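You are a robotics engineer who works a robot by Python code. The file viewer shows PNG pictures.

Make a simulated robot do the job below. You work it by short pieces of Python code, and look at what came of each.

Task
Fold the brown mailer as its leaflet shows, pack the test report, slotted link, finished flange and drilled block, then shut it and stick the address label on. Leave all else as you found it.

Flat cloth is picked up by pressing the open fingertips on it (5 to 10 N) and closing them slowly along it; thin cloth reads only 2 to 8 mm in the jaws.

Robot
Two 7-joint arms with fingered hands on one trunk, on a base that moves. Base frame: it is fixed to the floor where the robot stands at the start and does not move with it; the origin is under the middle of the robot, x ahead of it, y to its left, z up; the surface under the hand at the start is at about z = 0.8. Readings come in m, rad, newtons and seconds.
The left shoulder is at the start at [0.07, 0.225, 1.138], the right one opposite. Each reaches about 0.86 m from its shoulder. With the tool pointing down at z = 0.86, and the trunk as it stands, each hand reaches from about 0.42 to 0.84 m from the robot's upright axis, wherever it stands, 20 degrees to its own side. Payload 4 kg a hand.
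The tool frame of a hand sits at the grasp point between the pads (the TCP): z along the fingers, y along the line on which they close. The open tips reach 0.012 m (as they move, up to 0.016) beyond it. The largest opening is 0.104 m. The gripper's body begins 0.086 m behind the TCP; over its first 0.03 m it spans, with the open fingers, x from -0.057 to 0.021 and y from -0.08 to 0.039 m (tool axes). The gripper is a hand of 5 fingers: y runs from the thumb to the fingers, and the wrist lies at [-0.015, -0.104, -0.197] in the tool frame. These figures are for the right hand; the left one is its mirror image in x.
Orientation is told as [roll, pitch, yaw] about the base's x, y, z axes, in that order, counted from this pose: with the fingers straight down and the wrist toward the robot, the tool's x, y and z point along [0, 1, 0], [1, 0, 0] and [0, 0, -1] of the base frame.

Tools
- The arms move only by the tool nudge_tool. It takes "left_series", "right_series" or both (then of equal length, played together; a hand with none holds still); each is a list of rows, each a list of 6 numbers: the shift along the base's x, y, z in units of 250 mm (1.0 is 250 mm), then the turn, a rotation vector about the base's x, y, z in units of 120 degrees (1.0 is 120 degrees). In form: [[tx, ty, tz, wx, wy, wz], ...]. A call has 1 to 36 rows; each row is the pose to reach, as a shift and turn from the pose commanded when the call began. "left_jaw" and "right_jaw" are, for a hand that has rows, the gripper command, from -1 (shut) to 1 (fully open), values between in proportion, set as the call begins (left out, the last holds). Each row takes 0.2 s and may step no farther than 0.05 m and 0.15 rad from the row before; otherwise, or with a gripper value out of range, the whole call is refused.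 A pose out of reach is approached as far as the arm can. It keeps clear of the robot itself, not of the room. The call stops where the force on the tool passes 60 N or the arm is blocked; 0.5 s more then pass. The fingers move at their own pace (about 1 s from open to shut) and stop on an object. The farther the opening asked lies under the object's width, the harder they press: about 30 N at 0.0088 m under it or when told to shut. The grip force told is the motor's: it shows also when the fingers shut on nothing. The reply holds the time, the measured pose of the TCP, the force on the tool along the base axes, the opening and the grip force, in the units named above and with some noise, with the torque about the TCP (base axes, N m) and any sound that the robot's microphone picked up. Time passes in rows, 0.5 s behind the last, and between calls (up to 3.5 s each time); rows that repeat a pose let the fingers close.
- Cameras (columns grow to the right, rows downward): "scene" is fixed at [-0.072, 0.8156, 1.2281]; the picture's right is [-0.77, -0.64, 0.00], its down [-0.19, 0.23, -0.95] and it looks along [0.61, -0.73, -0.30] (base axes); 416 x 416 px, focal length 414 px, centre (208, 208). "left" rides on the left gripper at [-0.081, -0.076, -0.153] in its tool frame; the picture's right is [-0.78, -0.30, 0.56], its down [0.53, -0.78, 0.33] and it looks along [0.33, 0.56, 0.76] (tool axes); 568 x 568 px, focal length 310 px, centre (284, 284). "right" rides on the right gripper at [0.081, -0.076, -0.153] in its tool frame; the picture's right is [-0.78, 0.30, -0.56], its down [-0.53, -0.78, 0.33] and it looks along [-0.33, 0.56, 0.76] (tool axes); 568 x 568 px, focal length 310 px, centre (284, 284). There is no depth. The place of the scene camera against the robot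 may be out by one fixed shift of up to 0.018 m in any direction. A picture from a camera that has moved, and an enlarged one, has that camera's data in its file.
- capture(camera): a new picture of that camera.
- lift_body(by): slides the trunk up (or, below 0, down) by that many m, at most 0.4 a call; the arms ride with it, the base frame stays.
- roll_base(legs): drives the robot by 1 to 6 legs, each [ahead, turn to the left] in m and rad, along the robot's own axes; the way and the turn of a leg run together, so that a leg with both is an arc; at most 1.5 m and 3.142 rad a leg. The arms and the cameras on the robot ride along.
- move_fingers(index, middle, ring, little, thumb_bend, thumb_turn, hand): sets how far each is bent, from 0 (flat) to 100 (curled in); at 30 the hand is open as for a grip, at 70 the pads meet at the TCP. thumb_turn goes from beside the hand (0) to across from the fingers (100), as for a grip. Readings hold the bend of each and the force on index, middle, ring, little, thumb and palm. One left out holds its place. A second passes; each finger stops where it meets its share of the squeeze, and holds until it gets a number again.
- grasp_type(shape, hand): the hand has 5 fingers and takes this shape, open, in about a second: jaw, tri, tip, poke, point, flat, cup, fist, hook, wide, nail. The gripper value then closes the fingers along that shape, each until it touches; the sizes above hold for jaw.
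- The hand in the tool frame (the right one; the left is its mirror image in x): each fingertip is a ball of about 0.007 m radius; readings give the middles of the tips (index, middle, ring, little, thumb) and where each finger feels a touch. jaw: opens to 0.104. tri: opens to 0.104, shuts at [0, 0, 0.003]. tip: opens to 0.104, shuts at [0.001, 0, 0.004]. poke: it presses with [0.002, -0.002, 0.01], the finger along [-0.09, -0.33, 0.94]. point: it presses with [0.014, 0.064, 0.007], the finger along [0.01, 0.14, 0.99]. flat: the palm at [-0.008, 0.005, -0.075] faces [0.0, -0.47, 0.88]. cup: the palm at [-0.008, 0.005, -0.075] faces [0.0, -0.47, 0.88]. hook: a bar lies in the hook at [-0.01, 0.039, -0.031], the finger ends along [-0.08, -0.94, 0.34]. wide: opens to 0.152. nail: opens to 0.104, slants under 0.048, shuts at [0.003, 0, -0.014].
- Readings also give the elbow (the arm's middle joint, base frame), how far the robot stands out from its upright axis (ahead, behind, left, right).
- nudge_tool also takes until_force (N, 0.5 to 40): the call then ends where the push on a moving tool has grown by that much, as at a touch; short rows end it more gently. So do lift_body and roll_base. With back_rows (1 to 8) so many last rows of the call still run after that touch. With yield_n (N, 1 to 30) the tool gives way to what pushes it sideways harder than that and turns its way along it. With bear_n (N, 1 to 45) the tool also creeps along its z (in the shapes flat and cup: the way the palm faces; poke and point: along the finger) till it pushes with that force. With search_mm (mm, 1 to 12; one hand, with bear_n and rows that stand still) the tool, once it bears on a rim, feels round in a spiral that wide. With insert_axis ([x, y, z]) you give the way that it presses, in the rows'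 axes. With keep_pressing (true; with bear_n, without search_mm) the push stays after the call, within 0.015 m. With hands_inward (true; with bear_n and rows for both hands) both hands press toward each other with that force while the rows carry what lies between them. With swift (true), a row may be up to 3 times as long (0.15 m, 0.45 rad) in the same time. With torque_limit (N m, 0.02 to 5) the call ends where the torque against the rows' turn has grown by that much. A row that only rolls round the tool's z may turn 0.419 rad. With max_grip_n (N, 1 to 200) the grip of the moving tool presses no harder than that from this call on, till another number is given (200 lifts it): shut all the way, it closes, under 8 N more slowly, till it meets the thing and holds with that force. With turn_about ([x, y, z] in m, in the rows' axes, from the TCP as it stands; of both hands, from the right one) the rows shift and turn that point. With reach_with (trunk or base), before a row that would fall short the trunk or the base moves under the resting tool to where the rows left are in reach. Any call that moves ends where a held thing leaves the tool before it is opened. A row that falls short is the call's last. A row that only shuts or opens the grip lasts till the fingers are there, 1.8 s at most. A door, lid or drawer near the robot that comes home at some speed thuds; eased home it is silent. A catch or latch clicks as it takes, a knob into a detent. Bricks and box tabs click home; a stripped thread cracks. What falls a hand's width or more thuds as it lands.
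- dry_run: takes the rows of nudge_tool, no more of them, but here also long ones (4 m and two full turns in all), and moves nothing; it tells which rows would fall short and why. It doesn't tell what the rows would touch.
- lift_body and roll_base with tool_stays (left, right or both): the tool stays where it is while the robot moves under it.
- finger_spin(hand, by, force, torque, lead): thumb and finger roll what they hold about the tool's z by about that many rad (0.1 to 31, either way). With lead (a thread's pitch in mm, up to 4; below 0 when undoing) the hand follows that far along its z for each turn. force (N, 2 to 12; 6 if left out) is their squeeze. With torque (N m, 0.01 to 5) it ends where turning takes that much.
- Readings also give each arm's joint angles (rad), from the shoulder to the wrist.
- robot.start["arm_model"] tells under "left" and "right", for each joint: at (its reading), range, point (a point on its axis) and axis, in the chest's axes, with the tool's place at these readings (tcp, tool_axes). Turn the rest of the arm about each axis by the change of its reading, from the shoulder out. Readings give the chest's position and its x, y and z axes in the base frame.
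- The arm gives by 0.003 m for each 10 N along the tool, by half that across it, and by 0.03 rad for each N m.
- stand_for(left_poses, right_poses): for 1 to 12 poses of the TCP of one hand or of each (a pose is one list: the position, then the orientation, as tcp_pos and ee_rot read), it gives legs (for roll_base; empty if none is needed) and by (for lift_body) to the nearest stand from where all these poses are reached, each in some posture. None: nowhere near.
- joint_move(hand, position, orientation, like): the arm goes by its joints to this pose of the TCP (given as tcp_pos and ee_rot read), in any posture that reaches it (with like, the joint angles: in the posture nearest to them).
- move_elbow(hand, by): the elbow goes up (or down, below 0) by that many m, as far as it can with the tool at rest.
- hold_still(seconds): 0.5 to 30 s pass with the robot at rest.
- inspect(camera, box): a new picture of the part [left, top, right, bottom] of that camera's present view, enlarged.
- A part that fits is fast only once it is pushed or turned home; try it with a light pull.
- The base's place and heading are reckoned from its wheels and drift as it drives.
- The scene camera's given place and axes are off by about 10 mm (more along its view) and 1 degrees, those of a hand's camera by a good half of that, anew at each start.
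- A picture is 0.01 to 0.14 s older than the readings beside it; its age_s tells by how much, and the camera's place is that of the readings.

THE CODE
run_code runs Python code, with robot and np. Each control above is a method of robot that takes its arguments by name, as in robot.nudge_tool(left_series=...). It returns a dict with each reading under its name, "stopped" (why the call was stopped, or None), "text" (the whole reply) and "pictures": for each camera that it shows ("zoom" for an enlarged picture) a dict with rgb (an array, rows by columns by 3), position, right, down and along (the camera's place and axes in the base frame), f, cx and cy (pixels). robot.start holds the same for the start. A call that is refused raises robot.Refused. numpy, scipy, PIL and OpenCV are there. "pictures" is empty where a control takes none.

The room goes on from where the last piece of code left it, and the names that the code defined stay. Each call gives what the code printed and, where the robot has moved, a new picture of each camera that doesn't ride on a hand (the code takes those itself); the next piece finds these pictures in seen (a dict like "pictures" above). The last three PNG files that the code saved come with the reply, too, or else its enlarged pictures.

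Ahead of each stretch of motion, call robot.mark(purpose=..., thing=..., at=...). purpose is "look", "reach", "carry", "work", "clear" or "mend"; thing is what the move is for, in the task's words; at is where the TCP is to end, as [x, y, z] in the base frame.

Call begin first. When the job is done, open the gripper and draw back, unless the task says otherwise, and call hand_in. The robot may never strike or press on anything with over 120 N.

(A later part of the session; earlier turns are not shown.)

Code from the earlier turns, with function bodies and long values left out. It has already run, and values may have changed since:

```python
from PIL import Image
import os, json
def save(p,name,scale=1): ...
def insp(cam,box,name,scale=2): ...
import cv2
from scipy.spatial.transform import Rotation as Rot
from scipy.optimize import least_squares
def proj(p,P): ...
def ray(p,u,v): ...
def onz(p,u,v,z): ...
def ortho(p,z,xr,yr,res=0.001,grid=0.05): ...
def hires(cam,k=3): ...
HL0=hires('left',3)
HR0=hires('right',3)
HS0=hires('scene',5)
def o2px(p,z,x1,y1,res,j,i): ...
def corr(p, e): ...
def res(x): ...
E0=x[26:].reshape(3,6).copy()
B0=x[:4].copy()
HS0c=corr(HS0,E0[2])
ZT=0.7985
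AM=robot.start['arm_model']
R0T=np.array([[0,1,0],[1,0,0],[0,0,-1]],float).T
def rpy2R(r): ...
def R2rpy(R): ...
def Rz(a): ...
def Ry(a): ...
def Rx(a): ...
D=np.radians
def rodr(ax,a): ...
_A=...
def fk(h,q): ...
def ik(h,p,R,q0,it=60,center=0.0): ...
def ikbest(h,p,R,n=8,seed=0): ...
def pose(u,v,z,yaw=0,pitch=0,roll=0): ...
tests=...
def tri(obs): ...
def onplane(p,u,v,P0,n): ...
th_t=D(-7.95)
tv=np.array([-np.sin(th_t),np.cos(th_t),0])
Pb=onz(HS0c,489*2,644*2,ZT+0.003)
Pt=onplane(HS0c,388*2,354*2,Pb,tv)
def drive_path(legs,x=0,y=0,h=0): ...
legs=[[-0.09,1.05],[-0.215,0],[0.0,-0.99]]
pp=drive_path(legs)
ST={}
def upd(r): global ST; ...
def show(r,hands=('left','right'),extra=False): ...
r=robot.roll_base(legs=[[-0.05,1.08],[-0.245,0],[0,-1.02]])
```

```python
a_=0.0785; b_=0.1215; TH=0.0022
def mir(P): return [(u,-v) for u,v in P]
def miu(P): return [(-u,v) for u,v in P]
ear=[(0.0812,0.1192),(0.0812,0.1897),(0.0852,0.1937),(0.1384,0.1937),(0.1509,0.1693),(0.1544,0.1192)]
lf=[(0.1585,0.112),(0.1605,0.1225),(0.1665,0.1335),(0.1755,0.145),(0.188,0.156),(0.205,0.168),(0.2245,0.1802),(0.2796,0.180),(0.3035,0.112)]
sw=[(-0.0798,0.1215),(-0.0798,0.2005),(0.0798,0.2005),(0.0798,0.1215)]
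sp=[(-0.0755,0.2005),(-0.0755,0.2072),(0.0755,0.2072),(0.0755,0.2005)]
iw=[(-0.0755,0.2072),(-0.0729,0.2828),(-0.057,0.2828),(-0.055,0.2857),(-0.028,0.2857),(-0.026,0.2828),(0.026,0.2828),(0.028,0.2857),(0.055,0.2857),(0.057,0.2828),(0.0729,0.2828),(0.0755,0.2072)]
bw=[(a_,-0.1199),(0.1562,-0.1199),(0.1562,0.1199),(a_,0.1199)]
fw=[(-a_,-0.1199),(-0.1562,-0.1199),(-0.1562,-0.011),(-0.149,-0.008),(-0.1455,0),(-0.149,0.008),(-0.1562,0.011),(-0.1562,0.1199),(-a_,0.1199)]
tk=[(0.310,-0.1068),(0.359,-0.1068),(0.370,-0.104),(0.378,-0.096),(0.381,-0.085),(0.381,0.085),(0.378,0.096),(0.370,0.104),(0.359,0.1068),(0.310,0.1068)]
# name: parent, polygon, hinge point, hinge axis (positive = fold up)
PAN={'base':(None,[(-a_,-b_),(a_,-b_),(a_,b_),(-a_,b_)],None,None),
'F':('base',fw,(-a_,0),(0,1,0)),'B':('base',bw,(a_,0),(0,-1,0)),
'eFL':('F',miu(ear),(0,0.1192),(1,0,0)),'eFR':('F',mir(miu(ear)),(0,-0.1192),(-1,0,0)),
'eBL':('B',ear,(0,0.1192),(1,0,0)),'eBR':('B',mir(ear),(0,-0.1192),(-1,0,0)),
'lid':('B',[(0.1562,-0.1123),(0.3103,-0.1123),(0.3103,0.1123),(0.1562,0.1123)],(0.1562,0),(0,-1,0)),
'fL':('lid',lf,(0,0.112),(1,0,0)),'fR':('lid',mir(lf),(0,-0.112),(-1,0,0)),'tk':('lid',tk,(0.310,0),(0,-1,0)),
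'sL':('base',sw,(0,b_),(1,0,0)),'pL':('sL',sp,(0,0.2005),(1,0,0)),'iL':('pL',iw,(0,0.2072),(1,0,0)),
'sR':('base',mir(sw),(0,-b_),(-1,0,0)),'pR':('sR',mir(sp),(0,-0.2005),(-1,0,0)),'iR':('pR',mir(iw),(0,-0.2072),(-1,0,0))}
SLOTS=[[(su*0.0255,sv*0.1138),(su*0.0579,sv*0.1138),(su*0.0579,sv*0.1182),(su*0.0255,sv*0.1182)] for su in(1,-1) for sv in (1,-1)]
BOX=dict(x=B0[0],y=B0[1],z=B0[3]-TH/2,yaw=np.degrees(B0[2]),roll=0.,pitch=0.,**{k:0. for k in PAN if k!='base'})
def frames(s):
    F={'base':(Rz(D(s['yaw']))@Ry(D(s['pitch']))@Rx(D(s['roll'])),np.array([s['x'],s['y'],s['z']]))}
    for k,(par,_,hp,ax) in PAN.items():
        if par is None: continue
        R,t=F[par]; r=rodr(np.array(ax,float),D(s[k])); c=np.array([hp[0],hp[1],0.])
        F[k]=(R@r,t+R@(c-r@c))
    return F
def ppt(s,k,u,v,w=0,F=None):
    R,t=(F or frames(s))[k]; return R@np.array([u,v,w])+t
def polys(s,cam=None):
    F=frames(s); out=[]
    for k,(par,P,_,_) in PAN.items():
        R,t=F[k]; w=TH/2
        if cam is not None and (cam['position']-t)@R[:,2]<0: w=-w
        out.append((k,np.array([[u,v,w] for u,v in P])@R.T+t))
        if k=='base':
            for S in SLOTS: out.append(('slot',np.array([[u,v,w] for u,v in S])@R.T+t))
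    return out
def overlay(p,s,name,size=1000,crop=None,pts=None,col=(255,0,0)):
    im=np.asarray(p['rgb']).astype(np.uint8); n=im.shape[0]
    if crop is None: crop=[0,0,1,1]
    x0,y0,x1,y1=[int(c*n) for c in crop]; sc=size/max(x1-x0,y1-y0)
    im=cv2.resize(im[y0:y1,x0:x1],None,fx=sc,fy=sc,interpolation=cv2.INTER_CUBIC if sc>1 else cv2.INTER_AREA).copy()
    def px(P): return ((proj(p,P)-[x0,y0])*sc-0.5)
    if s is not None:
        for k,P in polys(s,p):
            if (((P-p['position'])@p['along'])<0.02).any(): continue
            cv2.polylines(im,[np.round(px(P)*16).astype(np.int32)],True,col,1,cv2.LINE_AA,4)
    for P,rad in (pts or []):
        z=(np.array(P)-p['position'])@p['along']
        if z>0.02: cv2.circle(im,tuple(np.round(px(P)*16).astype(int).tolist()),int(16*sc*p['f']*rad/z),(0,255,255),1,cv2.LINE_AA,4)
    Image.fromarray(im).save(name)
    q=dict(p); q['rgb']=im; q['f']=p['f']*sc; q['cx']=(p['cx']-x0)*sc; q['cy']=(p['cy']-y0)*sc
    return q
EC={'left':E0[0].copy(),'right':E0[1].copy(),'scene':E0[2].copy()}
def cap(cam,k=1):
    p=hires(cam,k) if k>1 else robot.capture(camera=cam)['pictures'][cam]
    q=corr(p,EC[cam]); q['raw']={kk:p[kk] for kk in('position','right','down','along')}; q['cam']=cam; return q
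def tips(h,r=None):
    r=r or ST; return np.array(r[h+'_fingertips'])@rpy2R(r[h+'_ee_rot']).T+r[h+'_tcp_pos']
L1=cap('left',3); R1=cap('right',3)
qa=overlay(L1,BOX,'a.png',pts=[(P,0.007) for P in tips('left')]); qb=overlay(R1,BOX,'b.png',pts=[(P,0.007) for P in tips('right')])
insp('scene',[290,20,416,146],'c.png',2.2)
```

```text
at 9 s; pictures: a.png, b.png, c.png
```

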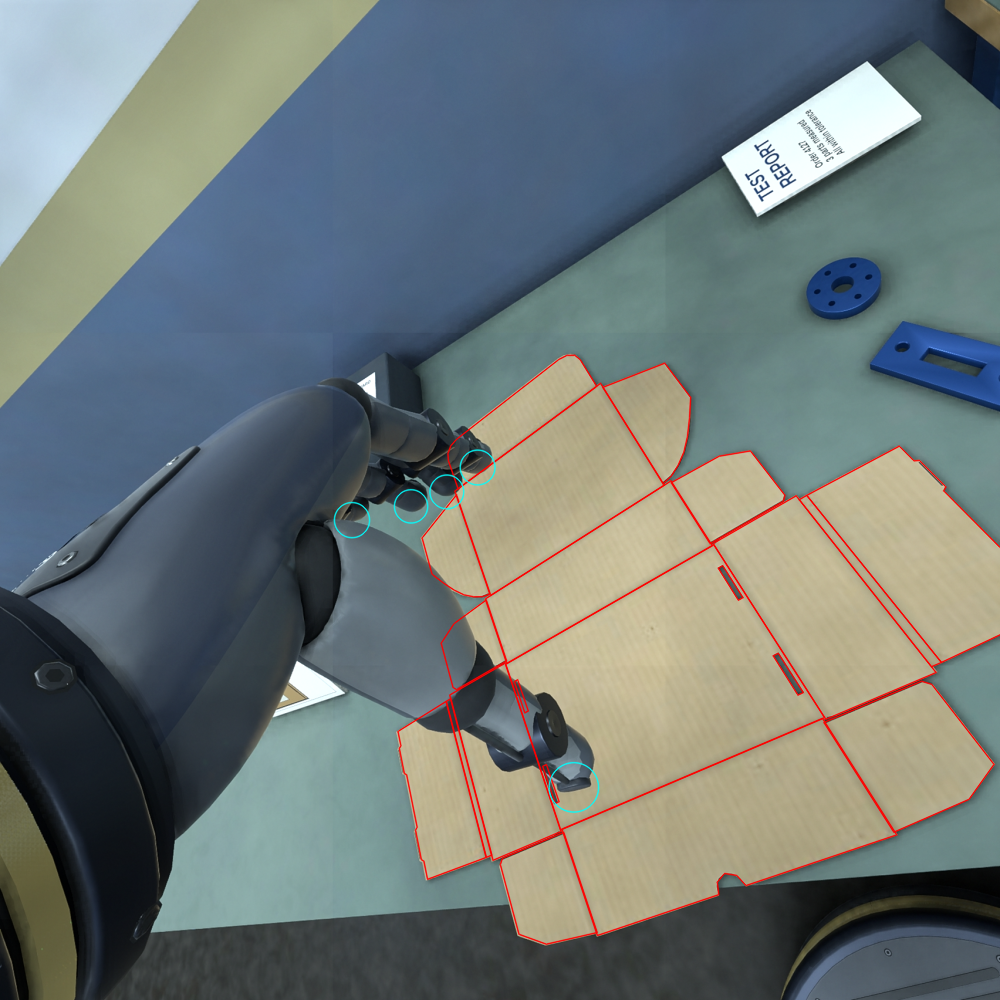

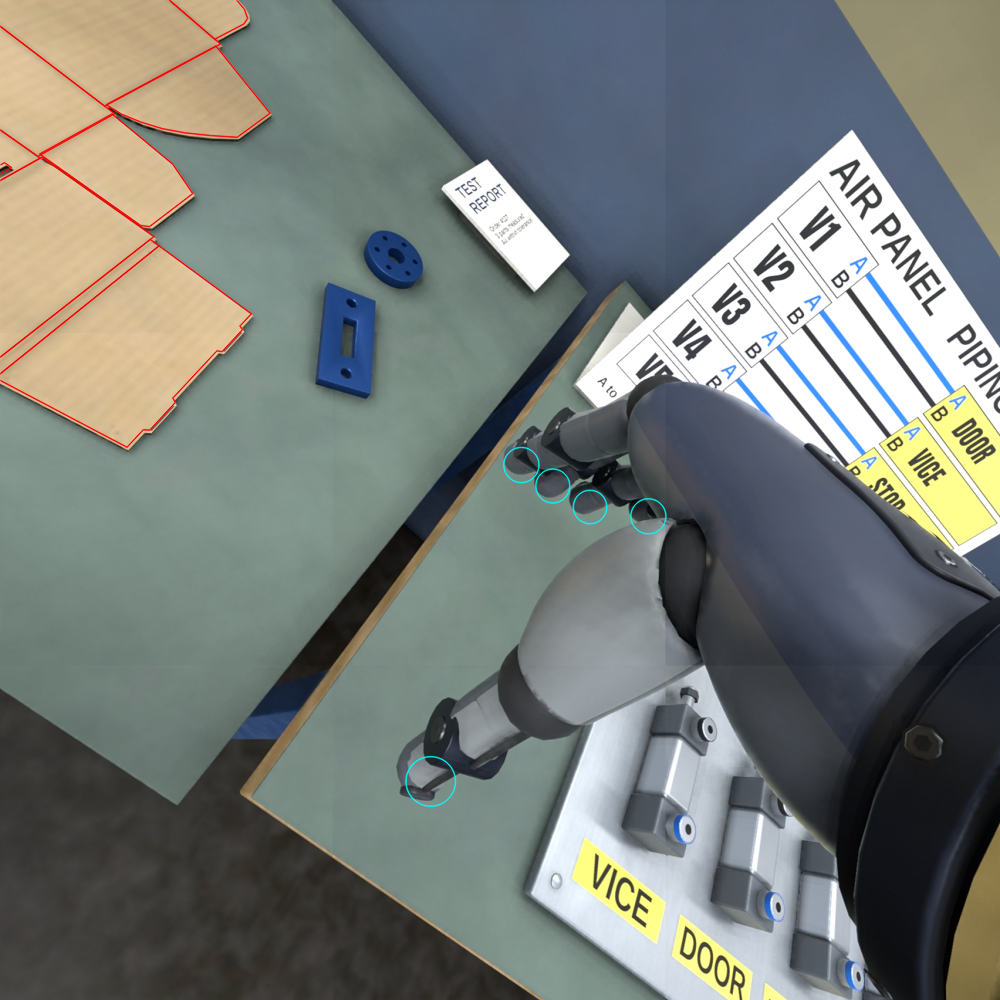

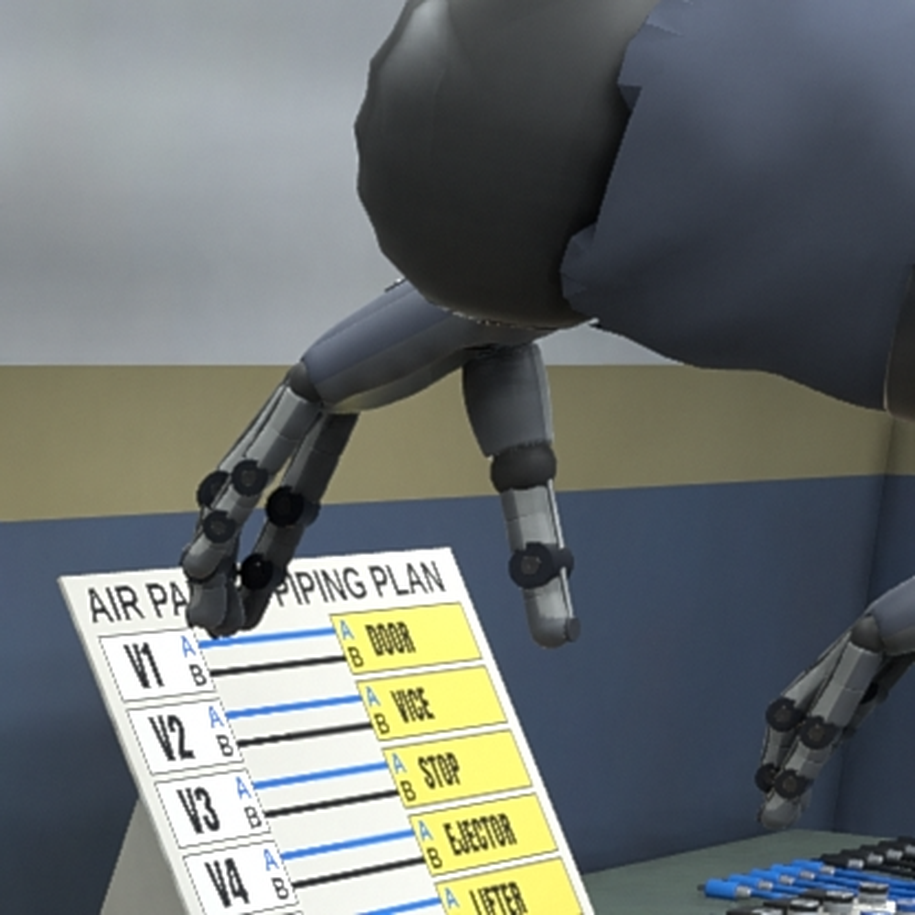

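```python
def zoomc(cam,box):
    p=robot.inspect(camera=cam,box=box)['pictures']['zoom']; q=corr(p,EC[cam]); q['raw']={kk:p[kk] for kk in('position','right','down','along')}; q['cam']=cam; return q
ZZ={}
ims=[]
for h,boxes in (('left',[[195,220,295,320],[275,380,375,480]]),('right',[[273,220,373,320],[193,380,293,480]])):
    for i,b in enumerate(boxes):
        z=zoomc(h,b); z['rgb']=np.clip(255*(z['rgb']/255.)**0.6,0,255).astype(np.uint8)
        ZZ[h,i]=overlay(z,None,'t.png',600,pts=[(P,0.007) for P in tips(h)]); ims.append(ZZ[h,i]['rgb'])
Image.fromarray(np.vstack([np.hstack(ims[:2]),np.hstack(ims[2:])])).save('a.png'); os.remove('t.png')
for k,z in ZZ.items(): print(k,proj(z,tips(k[0])).round(0).tolist(),(z['f']*0.007/((tips(k[0])-z['position'])@z['along'])).round(0))
```

```text
('left', 0) [[458.0, 273.0], [353.0, 357.0], [231.0, 406.0], [30.0, 453.0], [786.0, 1363.0]] [59. 58. 57. 60. 84.]
('left', 1) [[-22.0, -687.0], [-127.0, -603.0], [-249.0, -554.0], [-450.0, -507.0], [306.0, 403.0]] [59. 58. 57. 60. 84.]
('right', 0) [[139.0, 265.0], [246.0, 336.0], [373.0, 408.0], [572.0, 440.0], [-170.0, 1343.0]] [60. 58. 57. 60. 85.]
('right', 1) [[619.0, -695.0], [726.0, -624.0], [853.0, -552.0], [1052.0, -520.0], [310.0, 383.0]] [60. 58. 57. 60. 85.]
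at 9 s; pictures: a.png
```

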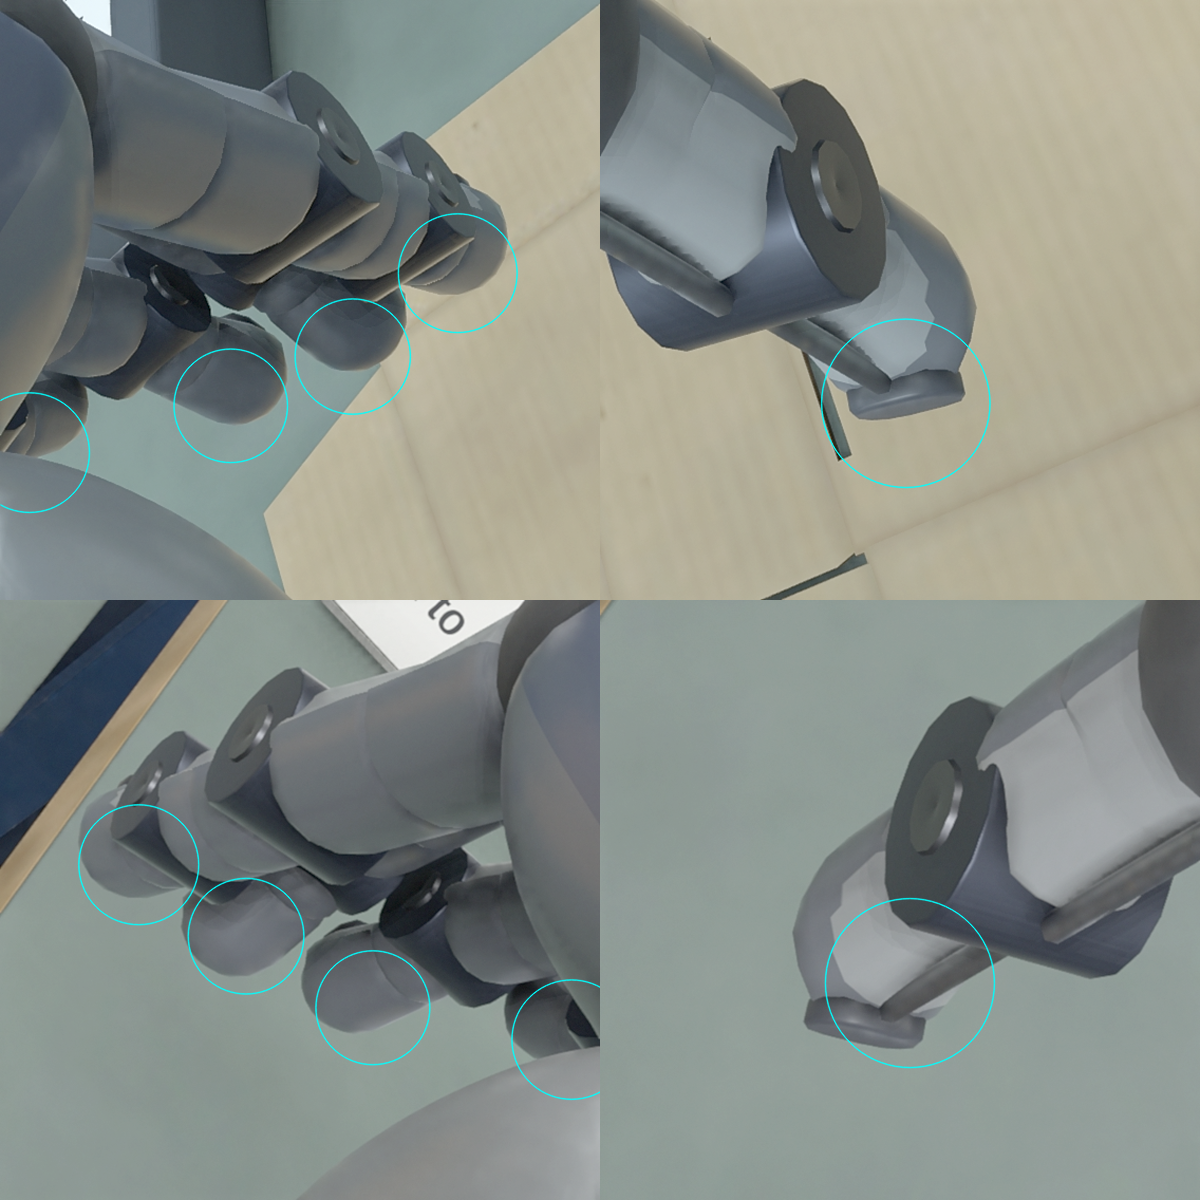

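```python
from scipy.ndimage import map_coordinates, gaussian_filter
from matplotlib.path import Path as MPath
```

```text
Traceback (most recent call last):
  File "code16", line 3, in <module>
    from matplotlib.path import Path as MPath
ModuleNotFoundError: No module named 'matplotlib'
at 9 s; pictures: none, as the robot has not moved
```

```python
from scipy.ndimage import map_coordinates, gaussian_filter
def inside(P,pt): return cv2.pointPolygonTest(np.array(P,np.float32)*1000,(float(pt[0]*1000),float(pt[1]*1000)),False)>=0
EDG=[]  # panel,u,v,nu,nv : free outline samples
for k,(par,P,_,_) in PAN.items():
    for i in range(len(P)):
        p0=np.array(P[i]); p1=np.array(P[(i+1)%len(P)]); L=np.linalg.norm(p1-p0)
        if L<0.02: continue
        d=(p1-p0)/L; n=np.array([d[1],-d[0]])
        if inside(P,(p0+p1)/2+n*0.0005): n=-n
        for s_ in np.linspace(0.005,L-0.005,max(2,int(L/0.012))):
            q=p0+d*s_
            free=not any(inside(PAN[j][1],q+n*0.004) for j in PAN if j!=k)
            hinge=any(inside(PAN[j][1],q+n*0.0006) for j in PAN if j!=k and (PAN[j][0]==k or PAN[k][0]==j))
            if k in('fL','fR') and abs(d[0])>0.3 and abs(d[1])>0.3 and q[0]<0.225: continue
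            EDG.append((k,q[0],q[1],n[0],n[1],free,hinge))
def flat_edges(p,s,rng=0.006):
    im=np.asarray(p['rgb']).astype(float); G=gaussian_filter(im[...,0],0.8); C=(im[...,0]-im[...,2])/(im.sum(2)+1); Gr=(im[...,1]-im[...,0])/(im.sum(2)+1)
    F=frames(s); out=[]; n_=im.shape[0]
    for k,u,v,nu,nv,free,hinge in EDG:
        if not free: continue
        ts=np.linspace(-rng,rng,61); R,t=F[k]
        P=np.stack([u+nu*ts,v+nv*ts,np.full(61,TH/2)],1)@R.T+t
        uv=proj(p,P)
        if uv.min()<5 or uv.max()>n_-5: continue
        f=lambda A:map_coordinates(A,[uv[:,1]-0.5,uv[:,0]-0.5],order=1)
        g=f(G); c=f(C); gr=f(Gr)
        if c[:5].mean()<0.04 or gr[-5:].mean()<0.01: continue
        dg=-np.gradient(g); i=np.argmax(dg)
        if i<4 or i>56: continue
        w=dg[i-4:i+5].clip(0)**2; ii=(w*np.arange(i-4,i+5)).sum()/w.sum()
        out.append((k,u,v,nu,nv,np.array([np.interp(ii,np.arange(61),uv[:,j]) for j in(0,1)])))
    return out
def rawof(q): 
    p=dict(q); p.update(q.get('raw',{})); return p
views=[('left',HL0,0),('right',HR0,0),('scene',HS0,0),('left',rawof(L1),1),('right',rawof(R1),1)]
EO=[flat_edges(corr(p,EC[c]),BOX) for c,p,_ in views]; print([len(e) for e in EO])
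TIPN=np.array([[0.0065,0.0582,0.0028],[-0.0108,0.0588,0.0038],[-0.0279,0.0597,0.0],[0,0,0],[0,-0.0596,0.0018]])
def tipnom(h): return TIPN*([-1,1,1] if h=='left' else 1)
tipobs=[('left',0,0,(451,239)),('left',0,1,(351,315)),('left',0,2,(232,369)),('left',1,4,(292,311)),('right',0,0,(134,243)),('right',0,1,(237,321)),('right',0,2,(356,378)),('right',1,4,(277,345))]
ci={'left':0,'right':1,'scene':2}; STc=dict(ST)
def res2(x,ret=False):
    E=x[:18].reshape(3,6); bx=x[18:22]; dr=x[22:25]; sc=x[25]; VN=x[26:].reshape(-1,6); r=[]
    for vi,((c,p,st),eo) in enumerate(zip(views,EO)):
        q=corr(p,E[ci[c]]+VN[vi]); X,Y,yaw=bx[0]+st*dr[0],bx[1]+st*dr[1],bx[2]+st*dr[2]
        Rb=Rz(yaw); rr=[]
        for k,u,v,nu,nv,uv in eo:
            P=Rb.T@(onz(q,uv[0],uv[1],bx[3])-[X,Y,0])/sc
            rr.append((P[0]-u)*nu+(P[1]-v)*nv)
        r+=list(np.array(rr)/0.0008)
    n=len(r)
    for h,i,fi,uv in tipobs:
        q=corr(rawof(ZZ[h,i]),E[ci[h]]); P=rpy2R(STc[h+'_ee_rot'])@tipnom(h)[fi]+STc[h+'_tcp_pos']
        r+=list((proj(q,P)-uv)/8)
    m=len(r)
    r+=list(E[:2,:3].ravel()/0.005)+list(E[:2,3:].ravel()/0.008)+list(E[2,:3]/0.012)+list(E[2,3:]/0.015)+list(dr/[0.004,0.004,0.006])+list((VN/[0.0005,0.0005,0.0005,0.001,0.001,0.001]).ravel())+[(sc-1)/0.02]
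    if ret: return np.array(r[:n]),np.array(r[n:m])
    return np.array(r)
x0=np.r_[EC['left'],EC['right'],EC['scene'],B0,0,0,0,1,np.zeros(6*len(views))]
s=least_squares(res2,x0,loss='soft_l1',x_scale=0.003); x=s.x
print(x[:18].reshape(3,6)); print(x[18:26]); a,b=res2(x,True); print(np.median(np.abs(a))*0.8,b*8)
print(np.sqrt(np.diag(np.linalg.inv(s.jac.T@s.jac)))[:26])
```

```text
[65, 66, 115, 123, 43]
[[-0.0019  0.0042 -0.0045 -0.0038  0.0033  0.0009]
 [ 0.0033  0.0043 -0.0016  0.0082 -0.0006 -0.0096]
 [ 0.016   0.0012  0.0005 -0.0113 -0.017  -0.0045]]
[ 0.4008 -0.2157  0.0682  0.8013 -0.002   0.0002 -0.0005  1.0041]
0.20894793424297095 [ 5.0566 -3.2117  1.9347 -1.2379 -1.1537  2.9771 -3.2516 10.8684 -2.3335 -1.4018 -1.5889  0.5296  2.3338  3.4349  5.1584 -4.4342]
[0.0006 0.0007 0.0012 0.0023 0.0019 0.0022 0.0008 0.0008 0.0013 0.0025 0.0026 0.0025 0.0035 0.0022 0.0049 0.0011 0.003  0.0014 0.0008 0.0008 0.0029
 0.0024 0.001  0.0014 0.0013 0.0045]
at 9 s; pictures: none, as the robot has not moved
```

```python
EC={'left':x[0:6].copy(),'right':x[6:12].copy(),'scene':x[12:18].copy()}
SCD=np.array([x[22],x[23],0.]); SCY=0.0
BOX.update(x=x[18]+x[22],y=x[19]+x[23],yaw=np.degrees(x[20]+x[24]),z=x[21]-TH/2); ZT=x[21]-TH
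def recal(q,cam=None):
    cam=cam or q['cam']; p=rawof(q); o=corr(p,EC[cam]); o['raw']={kk:p[kk] for kk in('position','right','down','along')}; o['cam']=cam
    if cam=='scene':
        c=np.array([0.4,-0.2,0]); R=Rz(SCY); o['position']=c+R@(o['position']-c)+SCD
        for kk in('right','down','along'): o[kk]=R@o[kk]
    return o
def cap(cam,k=1): return recal(hires(cam,k) if k>1 else robot.capture(camera=cam)['pictures'][cam],cam)
def zoomc(cam,box): return recal(robot.inspect(camera=cam,box=box)['pictures']['zoom'],cam)
L1=recal(L1);R1=recal(R1)
qa=overlay(L1,None,'t.png'); qb=overlay(R1,None,'t.png'); os.remove('t.png')
e1=onz(qa,160,932,ZT); e2=onz(qa,995,866,ZT); e3=onz(qb,178,804,ZT); print('edge',e1,e2,e3,np.degrees(np.arctan2(e1[0]-e3[0],e1[1]-e3[1])))
print('report',[tri([(qa,a),(qb,b)]) for a,b in [((722,157),(442,186)),((868,61),(537,289)),((921,116),(568,256))]],tri([(qa,(722,157)),(qb,(486,159))]),tri([(qa,(758,214)),(qb,(442,186))]),tri([(qa,(868,61)),(qb,(568,256))]),tri([(qa,(921,116)),(qb,(537,289))]))
print('flange',tri([(qa,(843,285)),(qb,(396,256))]))
print('link hole',tri([(qa,(902,346)),(qb,(352,302))]))
zs=zoomc('scene',[290,20,416,146]); zs=overlay(zs,None,'t.png',915); os.remove('t.png')
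Rl=rpy2R(ST['left_ee_rot']); pl=np.array(ST['left_tcp_pos'])
def intool(p,u,v,xx): return (Rl.T@(onplane(p,u,v,pl+Rl[:,0]*xx,Rl[:,0])-pl)).round(4)
for n,u,v,xx in [('lit tip',200,563,0.043),('lit DIP',218,526,0.051),('lit PIP',247,478,0.05),('lit MCP',300,383,0.04),('th tip',548,627,0),('th IP',530,565,0.008),('th MCP',523,465,0),('th base',505,350,0),('idx PIP',287,507,0.002),('idx DIP',257,572,0.002),('mid PIP',213,487,0.018),('back',400,285,0.02)]: print(n,intool(zs,u,v,xx))
z0=recal(ZZ['left',0]); z1=recal(ZZ['left',1])
print('idx PIP',intool(z0,339,134,-0.016),'DIP',intool(z0,441,184,-0.015),'th IP',intool(z1,238,186,-0.009))
```

```text
edge [0.3424 0.5432 0.7991] [ 0.2238 -0.3864  0.7991] [ 0.1896 -0.6533  0.7991] 7.274586662440486
report [(array([ 0.8612, -0.5295,  0.7958]), [0.030434255637858437, 0.030434255637858242]), (array([ 0.8902, -0.7015,  0.7597]), [0.02639525539367228, 0.026395255393672087]), (array([ 0.7158, -0.6558,  0.8813]), [0.019617726802555118, 0.019617726802555243])] (array([ 0.8776, -0.5404,  0.8191]), [9.282714308387985e-05, 9.282714308391505e-05]) (array([ 0.7731, -0.5274,  0.8192]), [9.996184810905979e-05, 9.996184810894854e-05]) (array([ 0.8614, -0.6883,  0.8159]), [0.0005520976472010602, 0.0005520976472007533]) (array([ 0.7576, -0.6743,  0.818 ]), [0.0009101273178077024, 0.0009101273178076536])
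flange (array([ 0.6487, -0.5406,  0.8091]), [0.0003429054306486098, 0.000342905430648691])
link hole (array([ 0.565 , -0.5403,  0.8079]), [0.00018301699127937137, 0.0001830169912791869])
lit tip [ 0.043   0.058  -0.0155]
lit DIP [ 0.051   0.0488 -0.0292]
lit PIP [ 0.05    0.0398 -0.046 ]
lit MCP [ 0.04    0.0271 -0.0783]
th tip [-0.     -0.0566  0.0048]
th IP [ 0.008  -0.0504 -0.0169]
th MCP [ 0.     -0.0415 -0.0505]
th base [-0.     -0.0308 -0.0892]
idx PIP [ 0.002   0.0432 -0.0343]
idx DIP [ 0.002   0.0527 -0.0105]
mid PIP [ 0.018   0.066  -0.0414]
back [ 0.02    0.0018 -0.111 ]
idx PIP [-0.016   0.0442 -0.0357] DIP [-0.015   0.05   -0.0148] th IP [-0.009  -0.0518 -0.0168]
at 9 s; pictures: 095_zoom.png
```

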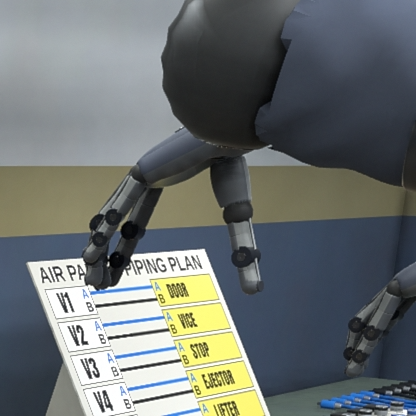

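```python
from scipy.interpolate import CubicSpline, PchipInterpolator
K=1.004
PAN={k:(par,[(u*K,v*K) for u,v in P],None if hp is None else (hp[0]*K,hp[1]*K),ax) for k,(par,P,hp,ax) in PAN.items()}
SLOTS=[[(u*K,v*K) for u,v in S] for S in SLOTS]; EDG=[(e[0],e[1]*K,e[2]*K)+e[3:] for e in EDG]; a_*=K; b_*=K
def meas(h,r=None):
    r=r or ST; return np.array(r[h+'_tcp_pos'],float),rpy2R(r[h+'_ee_rot'])
CMD={h:meas(h) for h in('left','right')}
def ang(Ra,Rb): return np.linalg.norm(Rot.from_matrix(Rb@Ra.T).as_rotvec())
def dense(wps,n=40,smooth=True):
    # wps: list of (p,R) incl. start -> dense list
    P=np.array([w[0] for w in wps]); Rs=[w[1] for w in wps]
    d=np.array([max(np.linalg.norm(P[i+1]-P[i]),0.3*ang(Rs[i],Rs[i+1]),1e-5) for i in range(len(wps)-1)]); s=np.r_[0,np.cumsum(d)]
    Q=np.array([Rot.from_matrix(R).as_quat() for R in Rs])
    for i in range(1,len(Q)):
        if Q[i]@Q[i-1]<0: Q[i]*=-1
    ss=np.linspace(0,s[-1],n*len(d)+1)
    if smooth and len(wps)>2: Pi=PchipInterpolator(s,P)(ss); Qi=PchipInterpolator(s,Q)(ss)
    else: Pi=np.stack([np.interp(ss,s,P[:,j]) for j in range(3)],1); Qi=np.stack([np.interp(ss,s,Q[:,j]) for j in range(4)],1)
    return Pi,Rot.from_quat(Qi),ss,s
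def nrows(wps,dp,dr,smooth=True):
    Pi,Ri,_,_=dense(wps,smooth=smooth); c=np.maximum(np.linalg.norm(np.diff(Pi,axis=0),axis=1)/dp,(Ri[1:]*Ri[:-1].inv()).magnitude()/dr); return c.sum()
def sample(wps,n,dp,dr,ease=True,smooth=True):
    Pi,Ri,_,_=dense(wps,smooth=smooth); c=np.r_[0,np.cumsum(np.maximum(np.linalg.norm(np.diff(Pi,axis=0),axis=1)/dp,(Ri[1:]*Ri[:-1].inv()).magnitude()/dr)+1e-9)]
    w=np.ones(n)
    if ease and n>=5: w[0]=0.5; w[-1]=0.35; w[-2]=0.75
    f=np.cumsum(w)/w.sum()*c[-1]; idx=np.interp(f,c,np.arange(len(c))); out=[]; Q=Ri.as_quat()
    for x_ in idx:
        i=min(int(x_),len(c)-2); t=x_-i; q1=Q[i+1]*np.sign(Q[i]@Q[i+1]); out.append((Pi[i]*(1-t)+Pi[i+1]*t,Rot.from_quat(Q[i]*(1-t)+q1*t).as_matrix()))
    return out
def plan(left=None,right=None,dp=0.04,dr=0.13,ease=True,smooth=True,hold=0,nmin=1):
    W={h:[CMD[h]]+list(w) for h,w in(('left',left),('right',right)) if w is not None}
    n=max(nrows(w,dp,dr,smooth) for w in W.values()); n=max(nmin,int(np.ceil(n+(1.4 if ease and n>3 else 0))))
    out={h:sample(w,n,dp,dr,ease,smooth) for h,w in W.items()}
    return {h:o+[o[-1]]*hold for h,o in out.items()}
def rows(h,poses,start=None):
    p0,R0=start or CMD[h]
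    return [np.r_[(p-p0)/0.25,Rot.from_matrix(R@R0.T).as_rotvec()/D(120)].round(5).tolist() for p,R in poses]
def dry(pl):
    r=robot.dry_run(**{h+'_series':rows(h,P[::max(1,int(np.ceil(len(P)/35)))]+[P[-1]]) for h,P in pl.items()}); print(r['text'])
def jaw(o): return float(np.clip(2*o/0.104-1,-1,1))
def run(pl,quiet=False,extra=False,**kw):
    n=len(next(iter(pl.values()))); 
    for i0 in range(0,n,36):
        seg={h:P[i0:i0+36] for h,P in pl.items()}
        r=upd(getattr(robot,'nudge_tool')(**{h+'_series':rows(h,P) for h,P in seg.items()},**kw))
        for h,P in seg.items():
            CMD[h]=P[-1]
            m=meas(h); e=np.linalg.norm(m[0]-CMD[h][0]); ea=ang(m[1],CMD[h][1])
            if r['stopped'] or 'bear_n' in kw or 'yield_n' in kw or e>0.012 or ea>0.08: 
                CMD[h]=m; print('  resync',h,round(e,4),round(ea,3))
            elif not quiet: print('  err',h,((m[0]-P[-1][0])*1000).round(1),np.degrees(ea).round(1))
        if r['stopped']: break
    if not quiet: show(r,tuple(pl.keys()),extra)
    t=r['text'].split('\n'); o=[l for l in t if not l.startswith(('left_','right_','time','trunk travel','robot x','stands out','chest'))]
    if o: print('  >>',o)
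    return r
def bp(u,v,z,yaw=0,pitch=0,roll=0,s=None):
    s=s or BOX; Rb=Rz(D(s['yaw'])); p,R=pose(u,v,z,yaw,pitch,roll)
    return np.array([s['x'],s['y'],ZT])+Rb@p,Rb@R
def tob(P,s=None):
    s=s or BOX; return (np.array(P)-[s['x'],s['y'],ZT])@Rz(D(s['yaw']))
def shift(ps,d): return (ps[0]+np.array(d,float),ps[1])
def toolshift(ps,d): return (ps[0]+ps[1]@np.array(d,float),ps[1])
def onpanel(s,k,pl,Rl):
    R,t=frames(s)[k]; return R@np.array(pl,float)+t,R@Rl
def follow(h,poses,q0=None):
    q=np.array(q0 if q0 is not None else ST[h+'_joint angles']); C=np.array(ST['chest axes']).T; c=np.array(ST['chest position']); out=[]
    for p,R in poses:
        q,e,m,P=ik(h,C.T@(p-c),C.T@R,q,center=0.1); out.append((q.copy(),e,m,P@C.T+c))
    return out
BOX2=dict(BOX); BOX2['x']-=0.032*np.cos(D(BOX['yaw'])); BOX2['y']-=0.032*np.sin(D(BOX['yaw']))
al=D(25); zt=np.array([np.cos(al),-np.sin(al),0]); yt=np.array([0,0,1.]); RG=np.stack([np.cross(yt,zt),yt,zt],1)
PG=np.array([-0.1568+0.019,0.025,0])
gripF=lambda s: onpanel(s,'F',PG,RG)
preL=toolshift(gripF(BOX2),[0,0,-0.06])
Rpress=bp(0.035,-0.115,0.022,70)
pl=plan(left=[bp(-0.16,0.03,0.22,-12,45),preL],right=[bp(0.0,-0.25,0.13,45),Rpress])
print(len(pl['left'])); dry(pl)
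for h in pl:
    o=follow(h,pl[h]); print(h); 
    for a in o[::3]+[o[-1]]: print(a[0].round(2),round(a[1],4),round(a[2],2),a[3][3].round(2),a[3][5].round(2))
```

```text
14
left hand would fall short: row 6, 7, 8, 9, 10, 11, 12, 13, 14, 15 (row 6: joint 4 at its end (1 is at the shoulder); short by 0.017 m and 0.07 rad; another posture of the arm reaches the last pose; with reach_with the robot looks for a place from which the rows are in reach)
right hand would fall short: row 11, 12, 13, 14, 15 (row 11: joint 1, 2 at its end (1 is at the shoulder); short by 0.03 m and 0.07 rad; another posture of the arm reaches the last pose; with reach_with the robot looks for a place from which the rows are in reach)
left fingertips at the last pose, as now bent (base frame): [[0.171, -0.186, 0.859], [0.178, -0.171, 0.86], [0.181, -0.154, 0.861], [0.168, -0.133, 0.857], [0.173, -0.181, 0.742]]
right fingertips at the last pose, as now bent (base frame): [[0.451, -0.271, 0.819], [0.467, -0.275, 0.818], [0.483, -0.279, 0.822], [0.497, -0.285, 0.841], [0.424, -0.385, 0.82]]
left
[ 1.99  0.14 -1.65  1.69 -1.87  1.48 -1.58] 0.0 0.53 [0.2  0.03 1.34] [ 0.25 -0.27  1.33]
[ 2.15  0.21 -1.97  2.33 -2.32  1.52 -0.96] 0.0 0.18 [0.18 0.05 1.38] [ 0.11 -0.21  1.22]
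[ 2.1  -0.4  -2.54  2.51 -2.65  2.01 -0.09] 0.0103 0.0 [ 0.17 -0.14  1.34] [ 0.03 -0.15  1.07]
[ 1.4  -0.4  -2.57  2.33 -2.86  2.01 -0.02] 0.2373 0.0 [ 0.2  -0.13  1.14] [-0.06 -0.19  0.98]
[ 0.92 -0.4  -2.57  1.7  -2.86  2.01  0.08] 0.3203 0.0 [ 0.13 -0.14  1.01] [-0.08 -0.3   0.86]
[ 0.83 -0.4  -2.57  1.57 -2.86  2.01  0.08] 0.3282 0.0 [ 0.12 -0.14  0.99] [-0.08 -0.31  0.83]
right
[-0.17  2.53 -0.56  2.11  0.71  0.11  1.58] 0.0 0.04 [-0.   -0.66  1.46] [ 0.2  -0.68  1.23]
[-0.46  2.46 -0.21  1.97  0.43  0.14  1.71] 0.0 0.11 [ 0.07 -0.66  1.43] [ 0.27 -0.64  1.19]
[-0.82  2.47  0.15  1.78  0.16  0.21  1.8 ] 0.0 0.1 [ 0.14 -0.65  1.37] [ 0.34 -0.58  1.15]
[-1.15  2.56  0.45  1.57 -0.04  0.3   1.8 ] 0.0 0.0 [ 0.2  -0.62  1.31] [ 0.39 -0.51  1.09]
[-1.15  2.57  0.55  1.41  0.09  0.37  1.55] 0.1566 0.0 [ 0.2  -0.62  1.31] [ 0.43 -0.51  1.13]
[-1.15  2.57  0.56  1.39  0.1   0.37  1.52] 0.174 0.0 [ 0.2  -0.62  1.31] [ 0.43 -0.51  1.13]
at 9 s; pictures: scene
```

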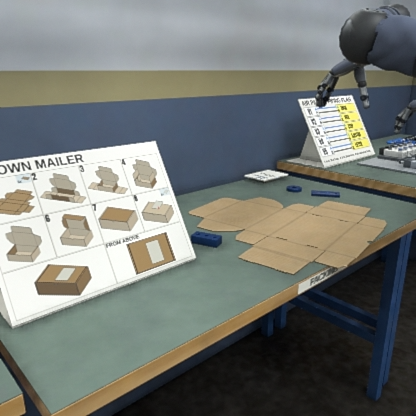

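```python
def chest(): return np.array(ST['chest position']),np.array(ST['chest axes']).T
def ikw(h,ps,n=10):
    c,C=chest(); return ikbest(h,C.T@(ps[0]-c),C.T@ps[1],n)
def fkw(h,q):
    c,C=chest(); t,R,P,X=fk(h,q); return C@t+c,C@R,P@C.T+c
foldF=[gripF(dict(BOX2,F=f)) for f in range(0,126,5)]
for m,q,P in ikw('left',foldF[0],10)[:5]:
    o=follow('left',foldF,q); print('start',q.round(2),round(m,2),'min margin',min(a[2] for a in o).round(2),'err',max(a[1] for a in o).round(4),'maxstep',np.abs(np.diff([a[0] for a in o],axis=0)).max().round(2),o[18][0].round(2),o[-1][0].round(2))
print()
for m,q,P in ikw('left',foldF[18],10)[:4]:
    o=follow('left',foldF[18::-1]+[preL],q); print('up',q.round(2),round(m,2),'min margin',min(a[2] for a in o).round(2),'err',max(a[1] for a in o).round(4),'maxstep',np.abs(np.diff([a[0] for a in o],axis=0)).max().round(2),o[-1][0].round(2),o[-1][3][[3,5]].round(2))
print()
for n_,ps in [('press',Rpress),('lid0',bp(0.17,-0.27,0.012,55,15,s=BOX2)),('lid1',bp(0.0,-0.24,0.18,70,15,s=BOX2)),('side0',bp(0,-0.39,0.0,85,10,s=BOX2)),('side1',bp(0,-0.12,0.04,90,0,s=BOX2))]:
    print(n_)
    for m,q,P in ikw('right',ps,10)[:6:2]: print('   ',round(m,2),q.round(2))
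```

```text
start [-0.2   0.16 -0.66  1.24  0.22  1.25 -0.22] 0.56 min margin 0.19 err 0.0 maxstep 0.39 [ 0.16  0.27 -0.61  2.15  0.17 -1.35  0.91] [ 0.87  0.48 -1.1   1.65  1.09 -1.37  1.25]
start [-0.25  0.08 -0.52  1.24  0.05  1.24 -0.12] 0.49 min margin 0.21 err 0.0 maxstep 0.36 [ 0.16  0.27 -0.61  2.15  0.17 -1.35  0.91] [ 0.87  0.48 -1.1   1.65  1.09 -1.37  1.25]
start [-0.33 -0.39  0.21  1.24  2.35 -1.43 -2.77] 0.01 min margin 0.0 err 0.0855 maxstep 1.16 [-0.12 -0.4  -0.15  2.16  2.86  1.4  -3.  ] [ 0.4  -0.4   0.16  1.67  2.86  1.93 -2.93]
start [-0.33 -0.4   0.22  1.24 -0.8   1.44  0.38] 0.0 min margin 0.25 err 0.0 maxstep 0.28 [ 0.16  0.28 -0.61  2.15  0.17 -1.35  0.91] [ 0.87  0.48 -1.1   1.65  1.09 -1.36  1.25]

up [ 0.18  0.3  -0.64  2.15  0.18 -1.35  0.95] 0.37 min margin 0.29 err 0.0 maxstep 0.32 [ 0.2   0.47 -1.62  1.34 -2.15 -1.65  2.42] [[-0.05  0.12  0.91]
 [-0.01 -0.1   0.7 ]]
up [ 1.03  0.69 -1.61  2.15 -2.83  1.12 -1.29] 0.03 min margin 0.0 err 0.3282 maxstep 0.93 [ 0.83 -0.4  -2.57  1.57 -2.86  2.01  0.08] [[ 0.12 -0.14  0.99]
 [-0.08 -0.31  0.83]]
up [ 0.87  0.68 -1.43  2.15 -2.84  1.16 -1.43] 0.02 min margin 0.0 err 0.3282 maxstep 0.94 [ 0.83 -0.4  -2.57  1.57 -2.86  2.01  0.08] [[ 0.12 -0.14  0.99]
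 [-0.08 -0.31  0.83]]
up [ 0.64  0.63 -1.18  2.15 -2.86  1.22 -1.63] 0.01 min margin 0.0 err 0.3282 maxstep 0.9 [ 0.83 -0.4  -2.57  1.57 -2.86  2.01  0.08] [[ 0.12 -0.14  0.99]
 [-0.08 -0.31  0.83]]

press
    0.97 [ 0.95  0.57 -1.11  1.28  1.49 -1.   -0.76]
    0.73 [ 0.72  0.4  -0.63  1.28  1.16 -1.27 -0.84]
    0.62 [ 0.95  0.57 -1.12  1.28 -1.65  1.    2.38]
lid0
    0.48 [ 0.93  0.38 -0.32  0.51  1.4  -1.16 -1.43]
    0.48 [ 1.    0.49 -0.86  0.51 -1.23  1.02  1.7 ]
    0.45 [ 1.13  0.05  1.38  0.51 -0.24 -1.38 -1.79]
lid1
    0.84 [ 0.82  1.07 -0.76  1.67  1.93 -1.1  -0.92]
    0.74 [ 0.69  0.98 -0.53  1.67 -1.33  1.22  2.26]
    0.62 [ 0.58  0.83 -0.29  1.67  1.66 -1.39 -0.85]
side0
    0.66 [ 1.01  0.92 -1.35  0.81 -0.8   1.35  1.23]
    0.49 [ 0.76  0.83 -0.71  0.81 -1.27  1.51  1.33]
    0.42 [ 0.71  0.77 -0.51  0.81  1.72 -1.58 -1.79]
side1
    0.9 [ 0.99  0.69 -1.21  1.47  1.68 -1.11 -1.02]
    0.75 [ 0.83  0.62 -0.94  1.47  1.51 -1.26 -1.01]
    0.71 [ 0.79  0.59 -0.88  1.47  1.47 -1.3  -1.02]
at 9 s; pictures: none, as the robot has not moved
```

```python
def hand_pts(h):
    P=np.array([[0.006,0.059,0.003],[-0.043,0.057,-0.019],[0,-0.06,0.002],[0.081,-0.076,-0.153],[-0.015,-0.104,-0.197]]); return P*([-1,1,1] if h=='left' else 1)
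def jpath(h,ps,like):
    c,C=chest(); q1,e,m,_=ik(h,C.T@(ps[0]-c),C.T@ps[1],like); q0=np.array(ST[h+'_joint angles']); print(h,'to',q1.round(2),round(e,4),round(m,2))
    for t in np.linspace(0,1,9):
        p,R,P=fkw(h,q0+(q1-q0)*t); H=hand_pts(h)@R.T+p; print('  ',p.round(2),'fing',H[0].round(2),'thumb',H[2].round(2),'cam',H[3].round(2),'wrist',H[4].round(2),'elb',P[3].round(2))
    return q1
midL=toolshift(shift(gripF(BOX2),[0,0,0.0]),[0,0,-0.085])
qL=jpath('left',midL,[-0.3,0.2,-0.66,1.35,0.22,1.2,-0.22])
upR=bp(0.03,-0.12,0.075,70)
qR=jpath('right',upR,[0.95,0.57,-1.11,1.28,1.49,-1.,-0.76])
```

```text
left to [-0.39  0.26 -0.65  1.36  0.2   1.34 -0.24] 0.0 0.66
   [ 0.38 -0.29  1.14] fing [ 0.44 -0.3   1.14] thumb [ 0.32 -0.3   1.14] cam [ 0.31 -0.38  1.3 ] wrist [ 0.28 -0.29  1.34] elb [0.22 0.02 1.29]
   [ 0.31 -0.33  1.05] fing [ 0.36 -0.33  1.02] thumb [ 0.26 -0.33  1.08] cam [ 0.34 -0.37  1.23] wrist [ 0.31 -0.27  1.27] elb [0.23 0.02 1.2 ]
   [ 0.24 -0.35  1.01] fing [ 0.26 -0.35  0.96] thumb [ 0.21 -0.36  1.07] cam [ 0.36 -0.35  1.15] wrist [ 0.33 -0.25  1.18] elb [0.21 0.03 1.11]
   [ 0.18 -0.37  1.01] fing [ 0.18 -0.37  0.95] thumb [ 0.19 -0.37  1.07] cam [ 0.36 -0.32  1.06] wrist [ 0.34 -0.22  1.09] elb [0.18 0.04 1.03]
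   [ 0.17 -0.36  1.02] fing [ 0.13 -0.38  0.97] thumb [ 0.21 -0.36  1.06] cam [ 0.33 -0.3   0.95] wrist [ 0.31 -0.2   0.99] elb [0.12 0.04 0.96]
   [ 0.18 -0.34  1.01] fing [ 0.12 -0.36  0.99] thumb [ 0.23 -0.33  1.02] cam [ 0.27 -0.27  0.86] wrist [ 0.26 -0.17  0.89] elb [0.05 0.05 0.92]
   [ 0.19 -0.3   0.97] fing [ 0.14 -0.32  0.99] thumb [ 0.24 -0.29  0.94] cam [ 0.18 -0.25  0.78] wrist [ 0.19 -0.14  0.81] elb [-0.04  0.05  0.89]
   [ 0.19 -0.24  0.89] fing [ 0.16 -0.26  0.94] thumb [ 0.22 -0.23  0.84] cam [ 0.08 -0.22  0.74] wrist [ 0.09 -0.12  0.74] elb [-0.13  0.05  0.88]
   [ 0.15 -0.17  0.8 ] fing [ 0.15 -0.18  0.86] thumb [ 0.15 -0.17  0.74] cam [-0.02 -0.19  0.72] wrist [-0.03 -0.09  0.7 ] elb [-0.21  0.06  0.9 ]
right to [ 1.01  0.63 -1.1   1.4   1.5  -1.08 -0.67] 0.0 0.93
   [ 0.29 -0.67  1.04] fing [ 0.34 -0.66  1.03] thumb [ 0.23 -0.67  1.03] cam [ 0.21 -0.59  1.19] wrist [ 0.18 -0.69  1.23] elb [-0.01 -0.65  1.47]
   [ 0.31 -0.73  1.03] fing [ 0.37 -0.72  1.03] thumb [ 0.25 -0.73  1.02] cam [ 0.21 -0.64  1.17] wrist [ 0.18 -0.73  1.21] elb [-0.05 -0.71  1.42]
   [ 0.32 -0.76  0.99] fing [ 0.38 -0.76  1.  ] thumb [ 0.26 -0.76  0.98] cam [ 0.22 -0.66  1.13] wrist [ 0.18 -0.76  1.17] elb [-0.07 -0.76  1.36]
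   [ 0.33 -0.76  0.94] fing [ 0.39 -0.76  0.95] thumb [ 0.27 -0.76  0.93] cam [ 0.24 -0.67  1.08] wrist [ 0.2  -0.76  1.12] elb [-0.06 -0.78  1.28]
   [ 0.36 -0.73  0.89] fing [ 0.41 -0.72  0.89] thumb [ 0.3  -0.73  0.88] cam [ 0.26 -0.64  1.03] wrist [ 0.24 -0.74  1.08] elb [-0.04 -0.79  1.21]
   [ 0.38 -0.65  0.85] fing [ 0.44 -0.63  0.85] thumb [ 0.33 -0.67  0.85] cam [ 0.29 -0.59  1.  ] wrist [ 0.29 -0.69  1.05] elb [ 0.   -0.78  1.14]
   [ 0.41 -0.56  0.83] fing [ 0.46 -0.52  0.83] thumb [ 0.36 -0.59  0.83] cam [ 0.31 -0.53  0.99] wrist [ 0.34 -0.63  1.03] elb [ 0.06 -0.74  1.09]
   [ 0.43 -0.45  0.84] fing [ 0.47 -0.4   0.84] thumb [ 0.4  -0.49  0.84] cam [ 0.33 -0.46  1.  ] wrist [ 0.39 -0.54  1.04] elb [ 0.12 -0.69  1.07]
   [ 0.44 -0.33  0.87] fing [ 0.45 -0.27  0.87] thumb [ 0.42 -0.39  0.87] cam [ 0.34 -0.38  1.03] wrist [ 0.42 -0.44  1.07] elb [ 0.18 -0.63  1.07]
at 9 s; pictures: none, as the robot has not moved
```

```python
midL=bp(-0.22,0.07,0.15,-25,75)
qL=jpath('left',midL,[-0.3,0.3,-0.66,1.9,0.22,0.6,-0.22])
upR=bp(0.0,-0.16,0.19,60)
qR=jpath('right',upR,[1.1,0.9,-1.2,1.6,1.7,-1.,-0.76])
sv=dict(CMD); CMD['left']=midL; CMD['right']=upR
pl=plan(left=[preL],right=[Rpress]); CMD.update(sv)
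for h,q in(('left',qL),('right',qR)):
    o=follow(h,pl[h],q); print(h,o[-1][0].round(2),min(a[2] for a in o))
```

```text
left to [-0.67  0.37 -0.47  2.21  0.29  0.52 -0.34] 0.0 0.3
   [ 0.38 -0.29  1.14] fing [ 0.44 -0.3   1.14] thumb [ 0.32 -0.3   1.14] cam [ 0.31 -0.38  1.3 ] wrist [ 0.28 -0.29  1.34] elb [0.22 0.02 1.29]
   [ 0.28 -0.35  1.06] fing [ 0.33 -0.36  1.03] thumb [ 0.22 -0.35  1.09] cam [ 0.3  -0.37  1.24] wrist [ 0.29 -0.27  1.26] elb [0.23 0.03 1.19]
   [ 0.18 -0.39  1.05] fing [ 0.2  -0.41  1.  ] thumb [ 0.15 -0.38  1.1 ] cam [ 0.3  -0.35  1.19] wrist [ 0.28 -0.25  1.19] elb [0.21 0.04 1.09]
   [ 0.12 -0.39  1.09] fing [ 0.12 -0.42  1.04] thumb [ 0.13 -0.37  1.15] cam [ 0.3  -0.32  1.13] wrist [ 0.26 -0.22  1.12] elb [0.15 0.05 1.01]
   [ 0.13 -0.37  1.14] fing [ 0.09 -0.4   1.1 ] thumb [ 0.16 -0.34  1.17] cam [ 0.27 -0.29  1.05] wrist [ 0.23 -0.19  1.05] elb [0.08 0.06 0.94]
   [ 0.16 -0.32  1.14] fing [ 0.12 -0.36  1.14] thumb [ 0.21 -0.29  1.15] cam [ 0.22 -0.26  0.97] wrist [ 0.18 -0.16  0.99] elb [-0.01  0.07  0.9 ]
   [ 0.2  -0.26  1.1 ] fing [ 0.16 -0.3   1.13] thumb [ 0.24 -0.23  1.07] cam [ 0.15 -0.23  0.92] wrist [ 0.12 -0.13  0.94] elb [-0.11  0.07  0.89]
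   [ 0.21 -0.21  1.03] fing [ 0.19 -0.23  1.08] thumb [ 0.22 -0.19  0.98] cam [ 0.07 -0.21  0.9 ] wrist [ 0.05 -0.1   0.91] elb [-0.2   0.08  0.91]
   [ 0.17 -0.16  0.95] fing [ 0.19 -0.17  1.01] thumb [ 0.16 -0.16  0.89] cam [-0.01 -0.18  0.92] wrist [-0.02 -0.07  0.9 ] elb [-0.29  0.09  0.95]
right to [ 1.27  0.88 -1.22  1.7   1.58 -1.09 -0.32] 0.0 0.81
   [ 0.29 -0.67  1.04] fing [ 0.34 -0.66  1.03] thumb [ 0.23 -0.67  1.03] cam [ 0.21 -0.59  1.19] wrist [ 0.18 -0.69  1.23] elb [-0.01 -0.65  1.47]
   [ 0.3  -0.72  1.04] fing [ 0.36 -0.71  1.04] thumb [ 0.24 -0.71  1.03] cam [ 0.21 -0.63  1.18] wrist [ 0.17 -0.72  1.22] elb [-0.06 -0.7   1.43]
   [ 0.31 -0.74  1.01] fing [ 0.37 -0.74  1.02] thumb [ 0.25 -0.74  1.  ] cam [ 0.22 -0.65  1.15] wrist [ 0.17 -0.74  1.19] elb [-0.08 -0.75  1.37]
   [ 0.32 -0.74  0.98] fing [ 0.38 -0.74  0.99] thumb [ 0.26 -0.73  0.97] cam [ 0.23 -0.65  1.12] wrist [ 0.19 -0.74  1.16] elb [-0.08 -0.78  1.31]
   [ 0.35 -0.7   0.95] fing [ 0.4  -0.69  0.95] thumb [ 0.29 -0.7   0.94] cam [ 0.25 -0.63  1.1 ] wrist [ 0.22 -0.72  1.13] elb [-0.06 -0.79  1.24]
   [ 0.37 -0.63  0.93] fing [ 0.43 -0.62  0.93] thumb [ 0.31 -0.64  0.92] cam [ 0.28 -0.58  1.08] wrist [ 0.26 -0.68  1.12] elb [-0.02 -0.79  1.19]
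   [ 0.4  -0.55  0.93] fing [ 0.45 -0.52  0.93] thumb [ 0.34 -0.57  0.93] cam [ 0.3  -0.52  1.09] wrist [ 0.31 -0.63  1.12] elb [ 0.03 -0.77  1.15]
   [ 0.41 -0.46  0.95] fing [ 0.45 -0.42  0.95] thumb [ 0.37 -0.5   0.95] cam [ 0.3  -0.46  1.11] wrist [ 0.35 -0.56  1.14] elb [ 0.1  -0.73  1.14]
   [ 0.41 -0.38  0.99] fing [ 0.43 -0.32  0.99] thumb [ 0.38 -0.43  0.99] cam [ 0.3  -0.41  1.14] wrist [ 0.38 -0.48  1.19] elb [ 0.16 -0.69  1.15]
left [-0.26  0.32 -0.83  1.34  0.37  1.35 -0.35] 0.38258397055531246
right [ 0.95  0.57 -1.11  1.28  1.48 -1.   -0.76] 0.8424101499726206
at 9 s; pictures: none, as the robot has not moved
```

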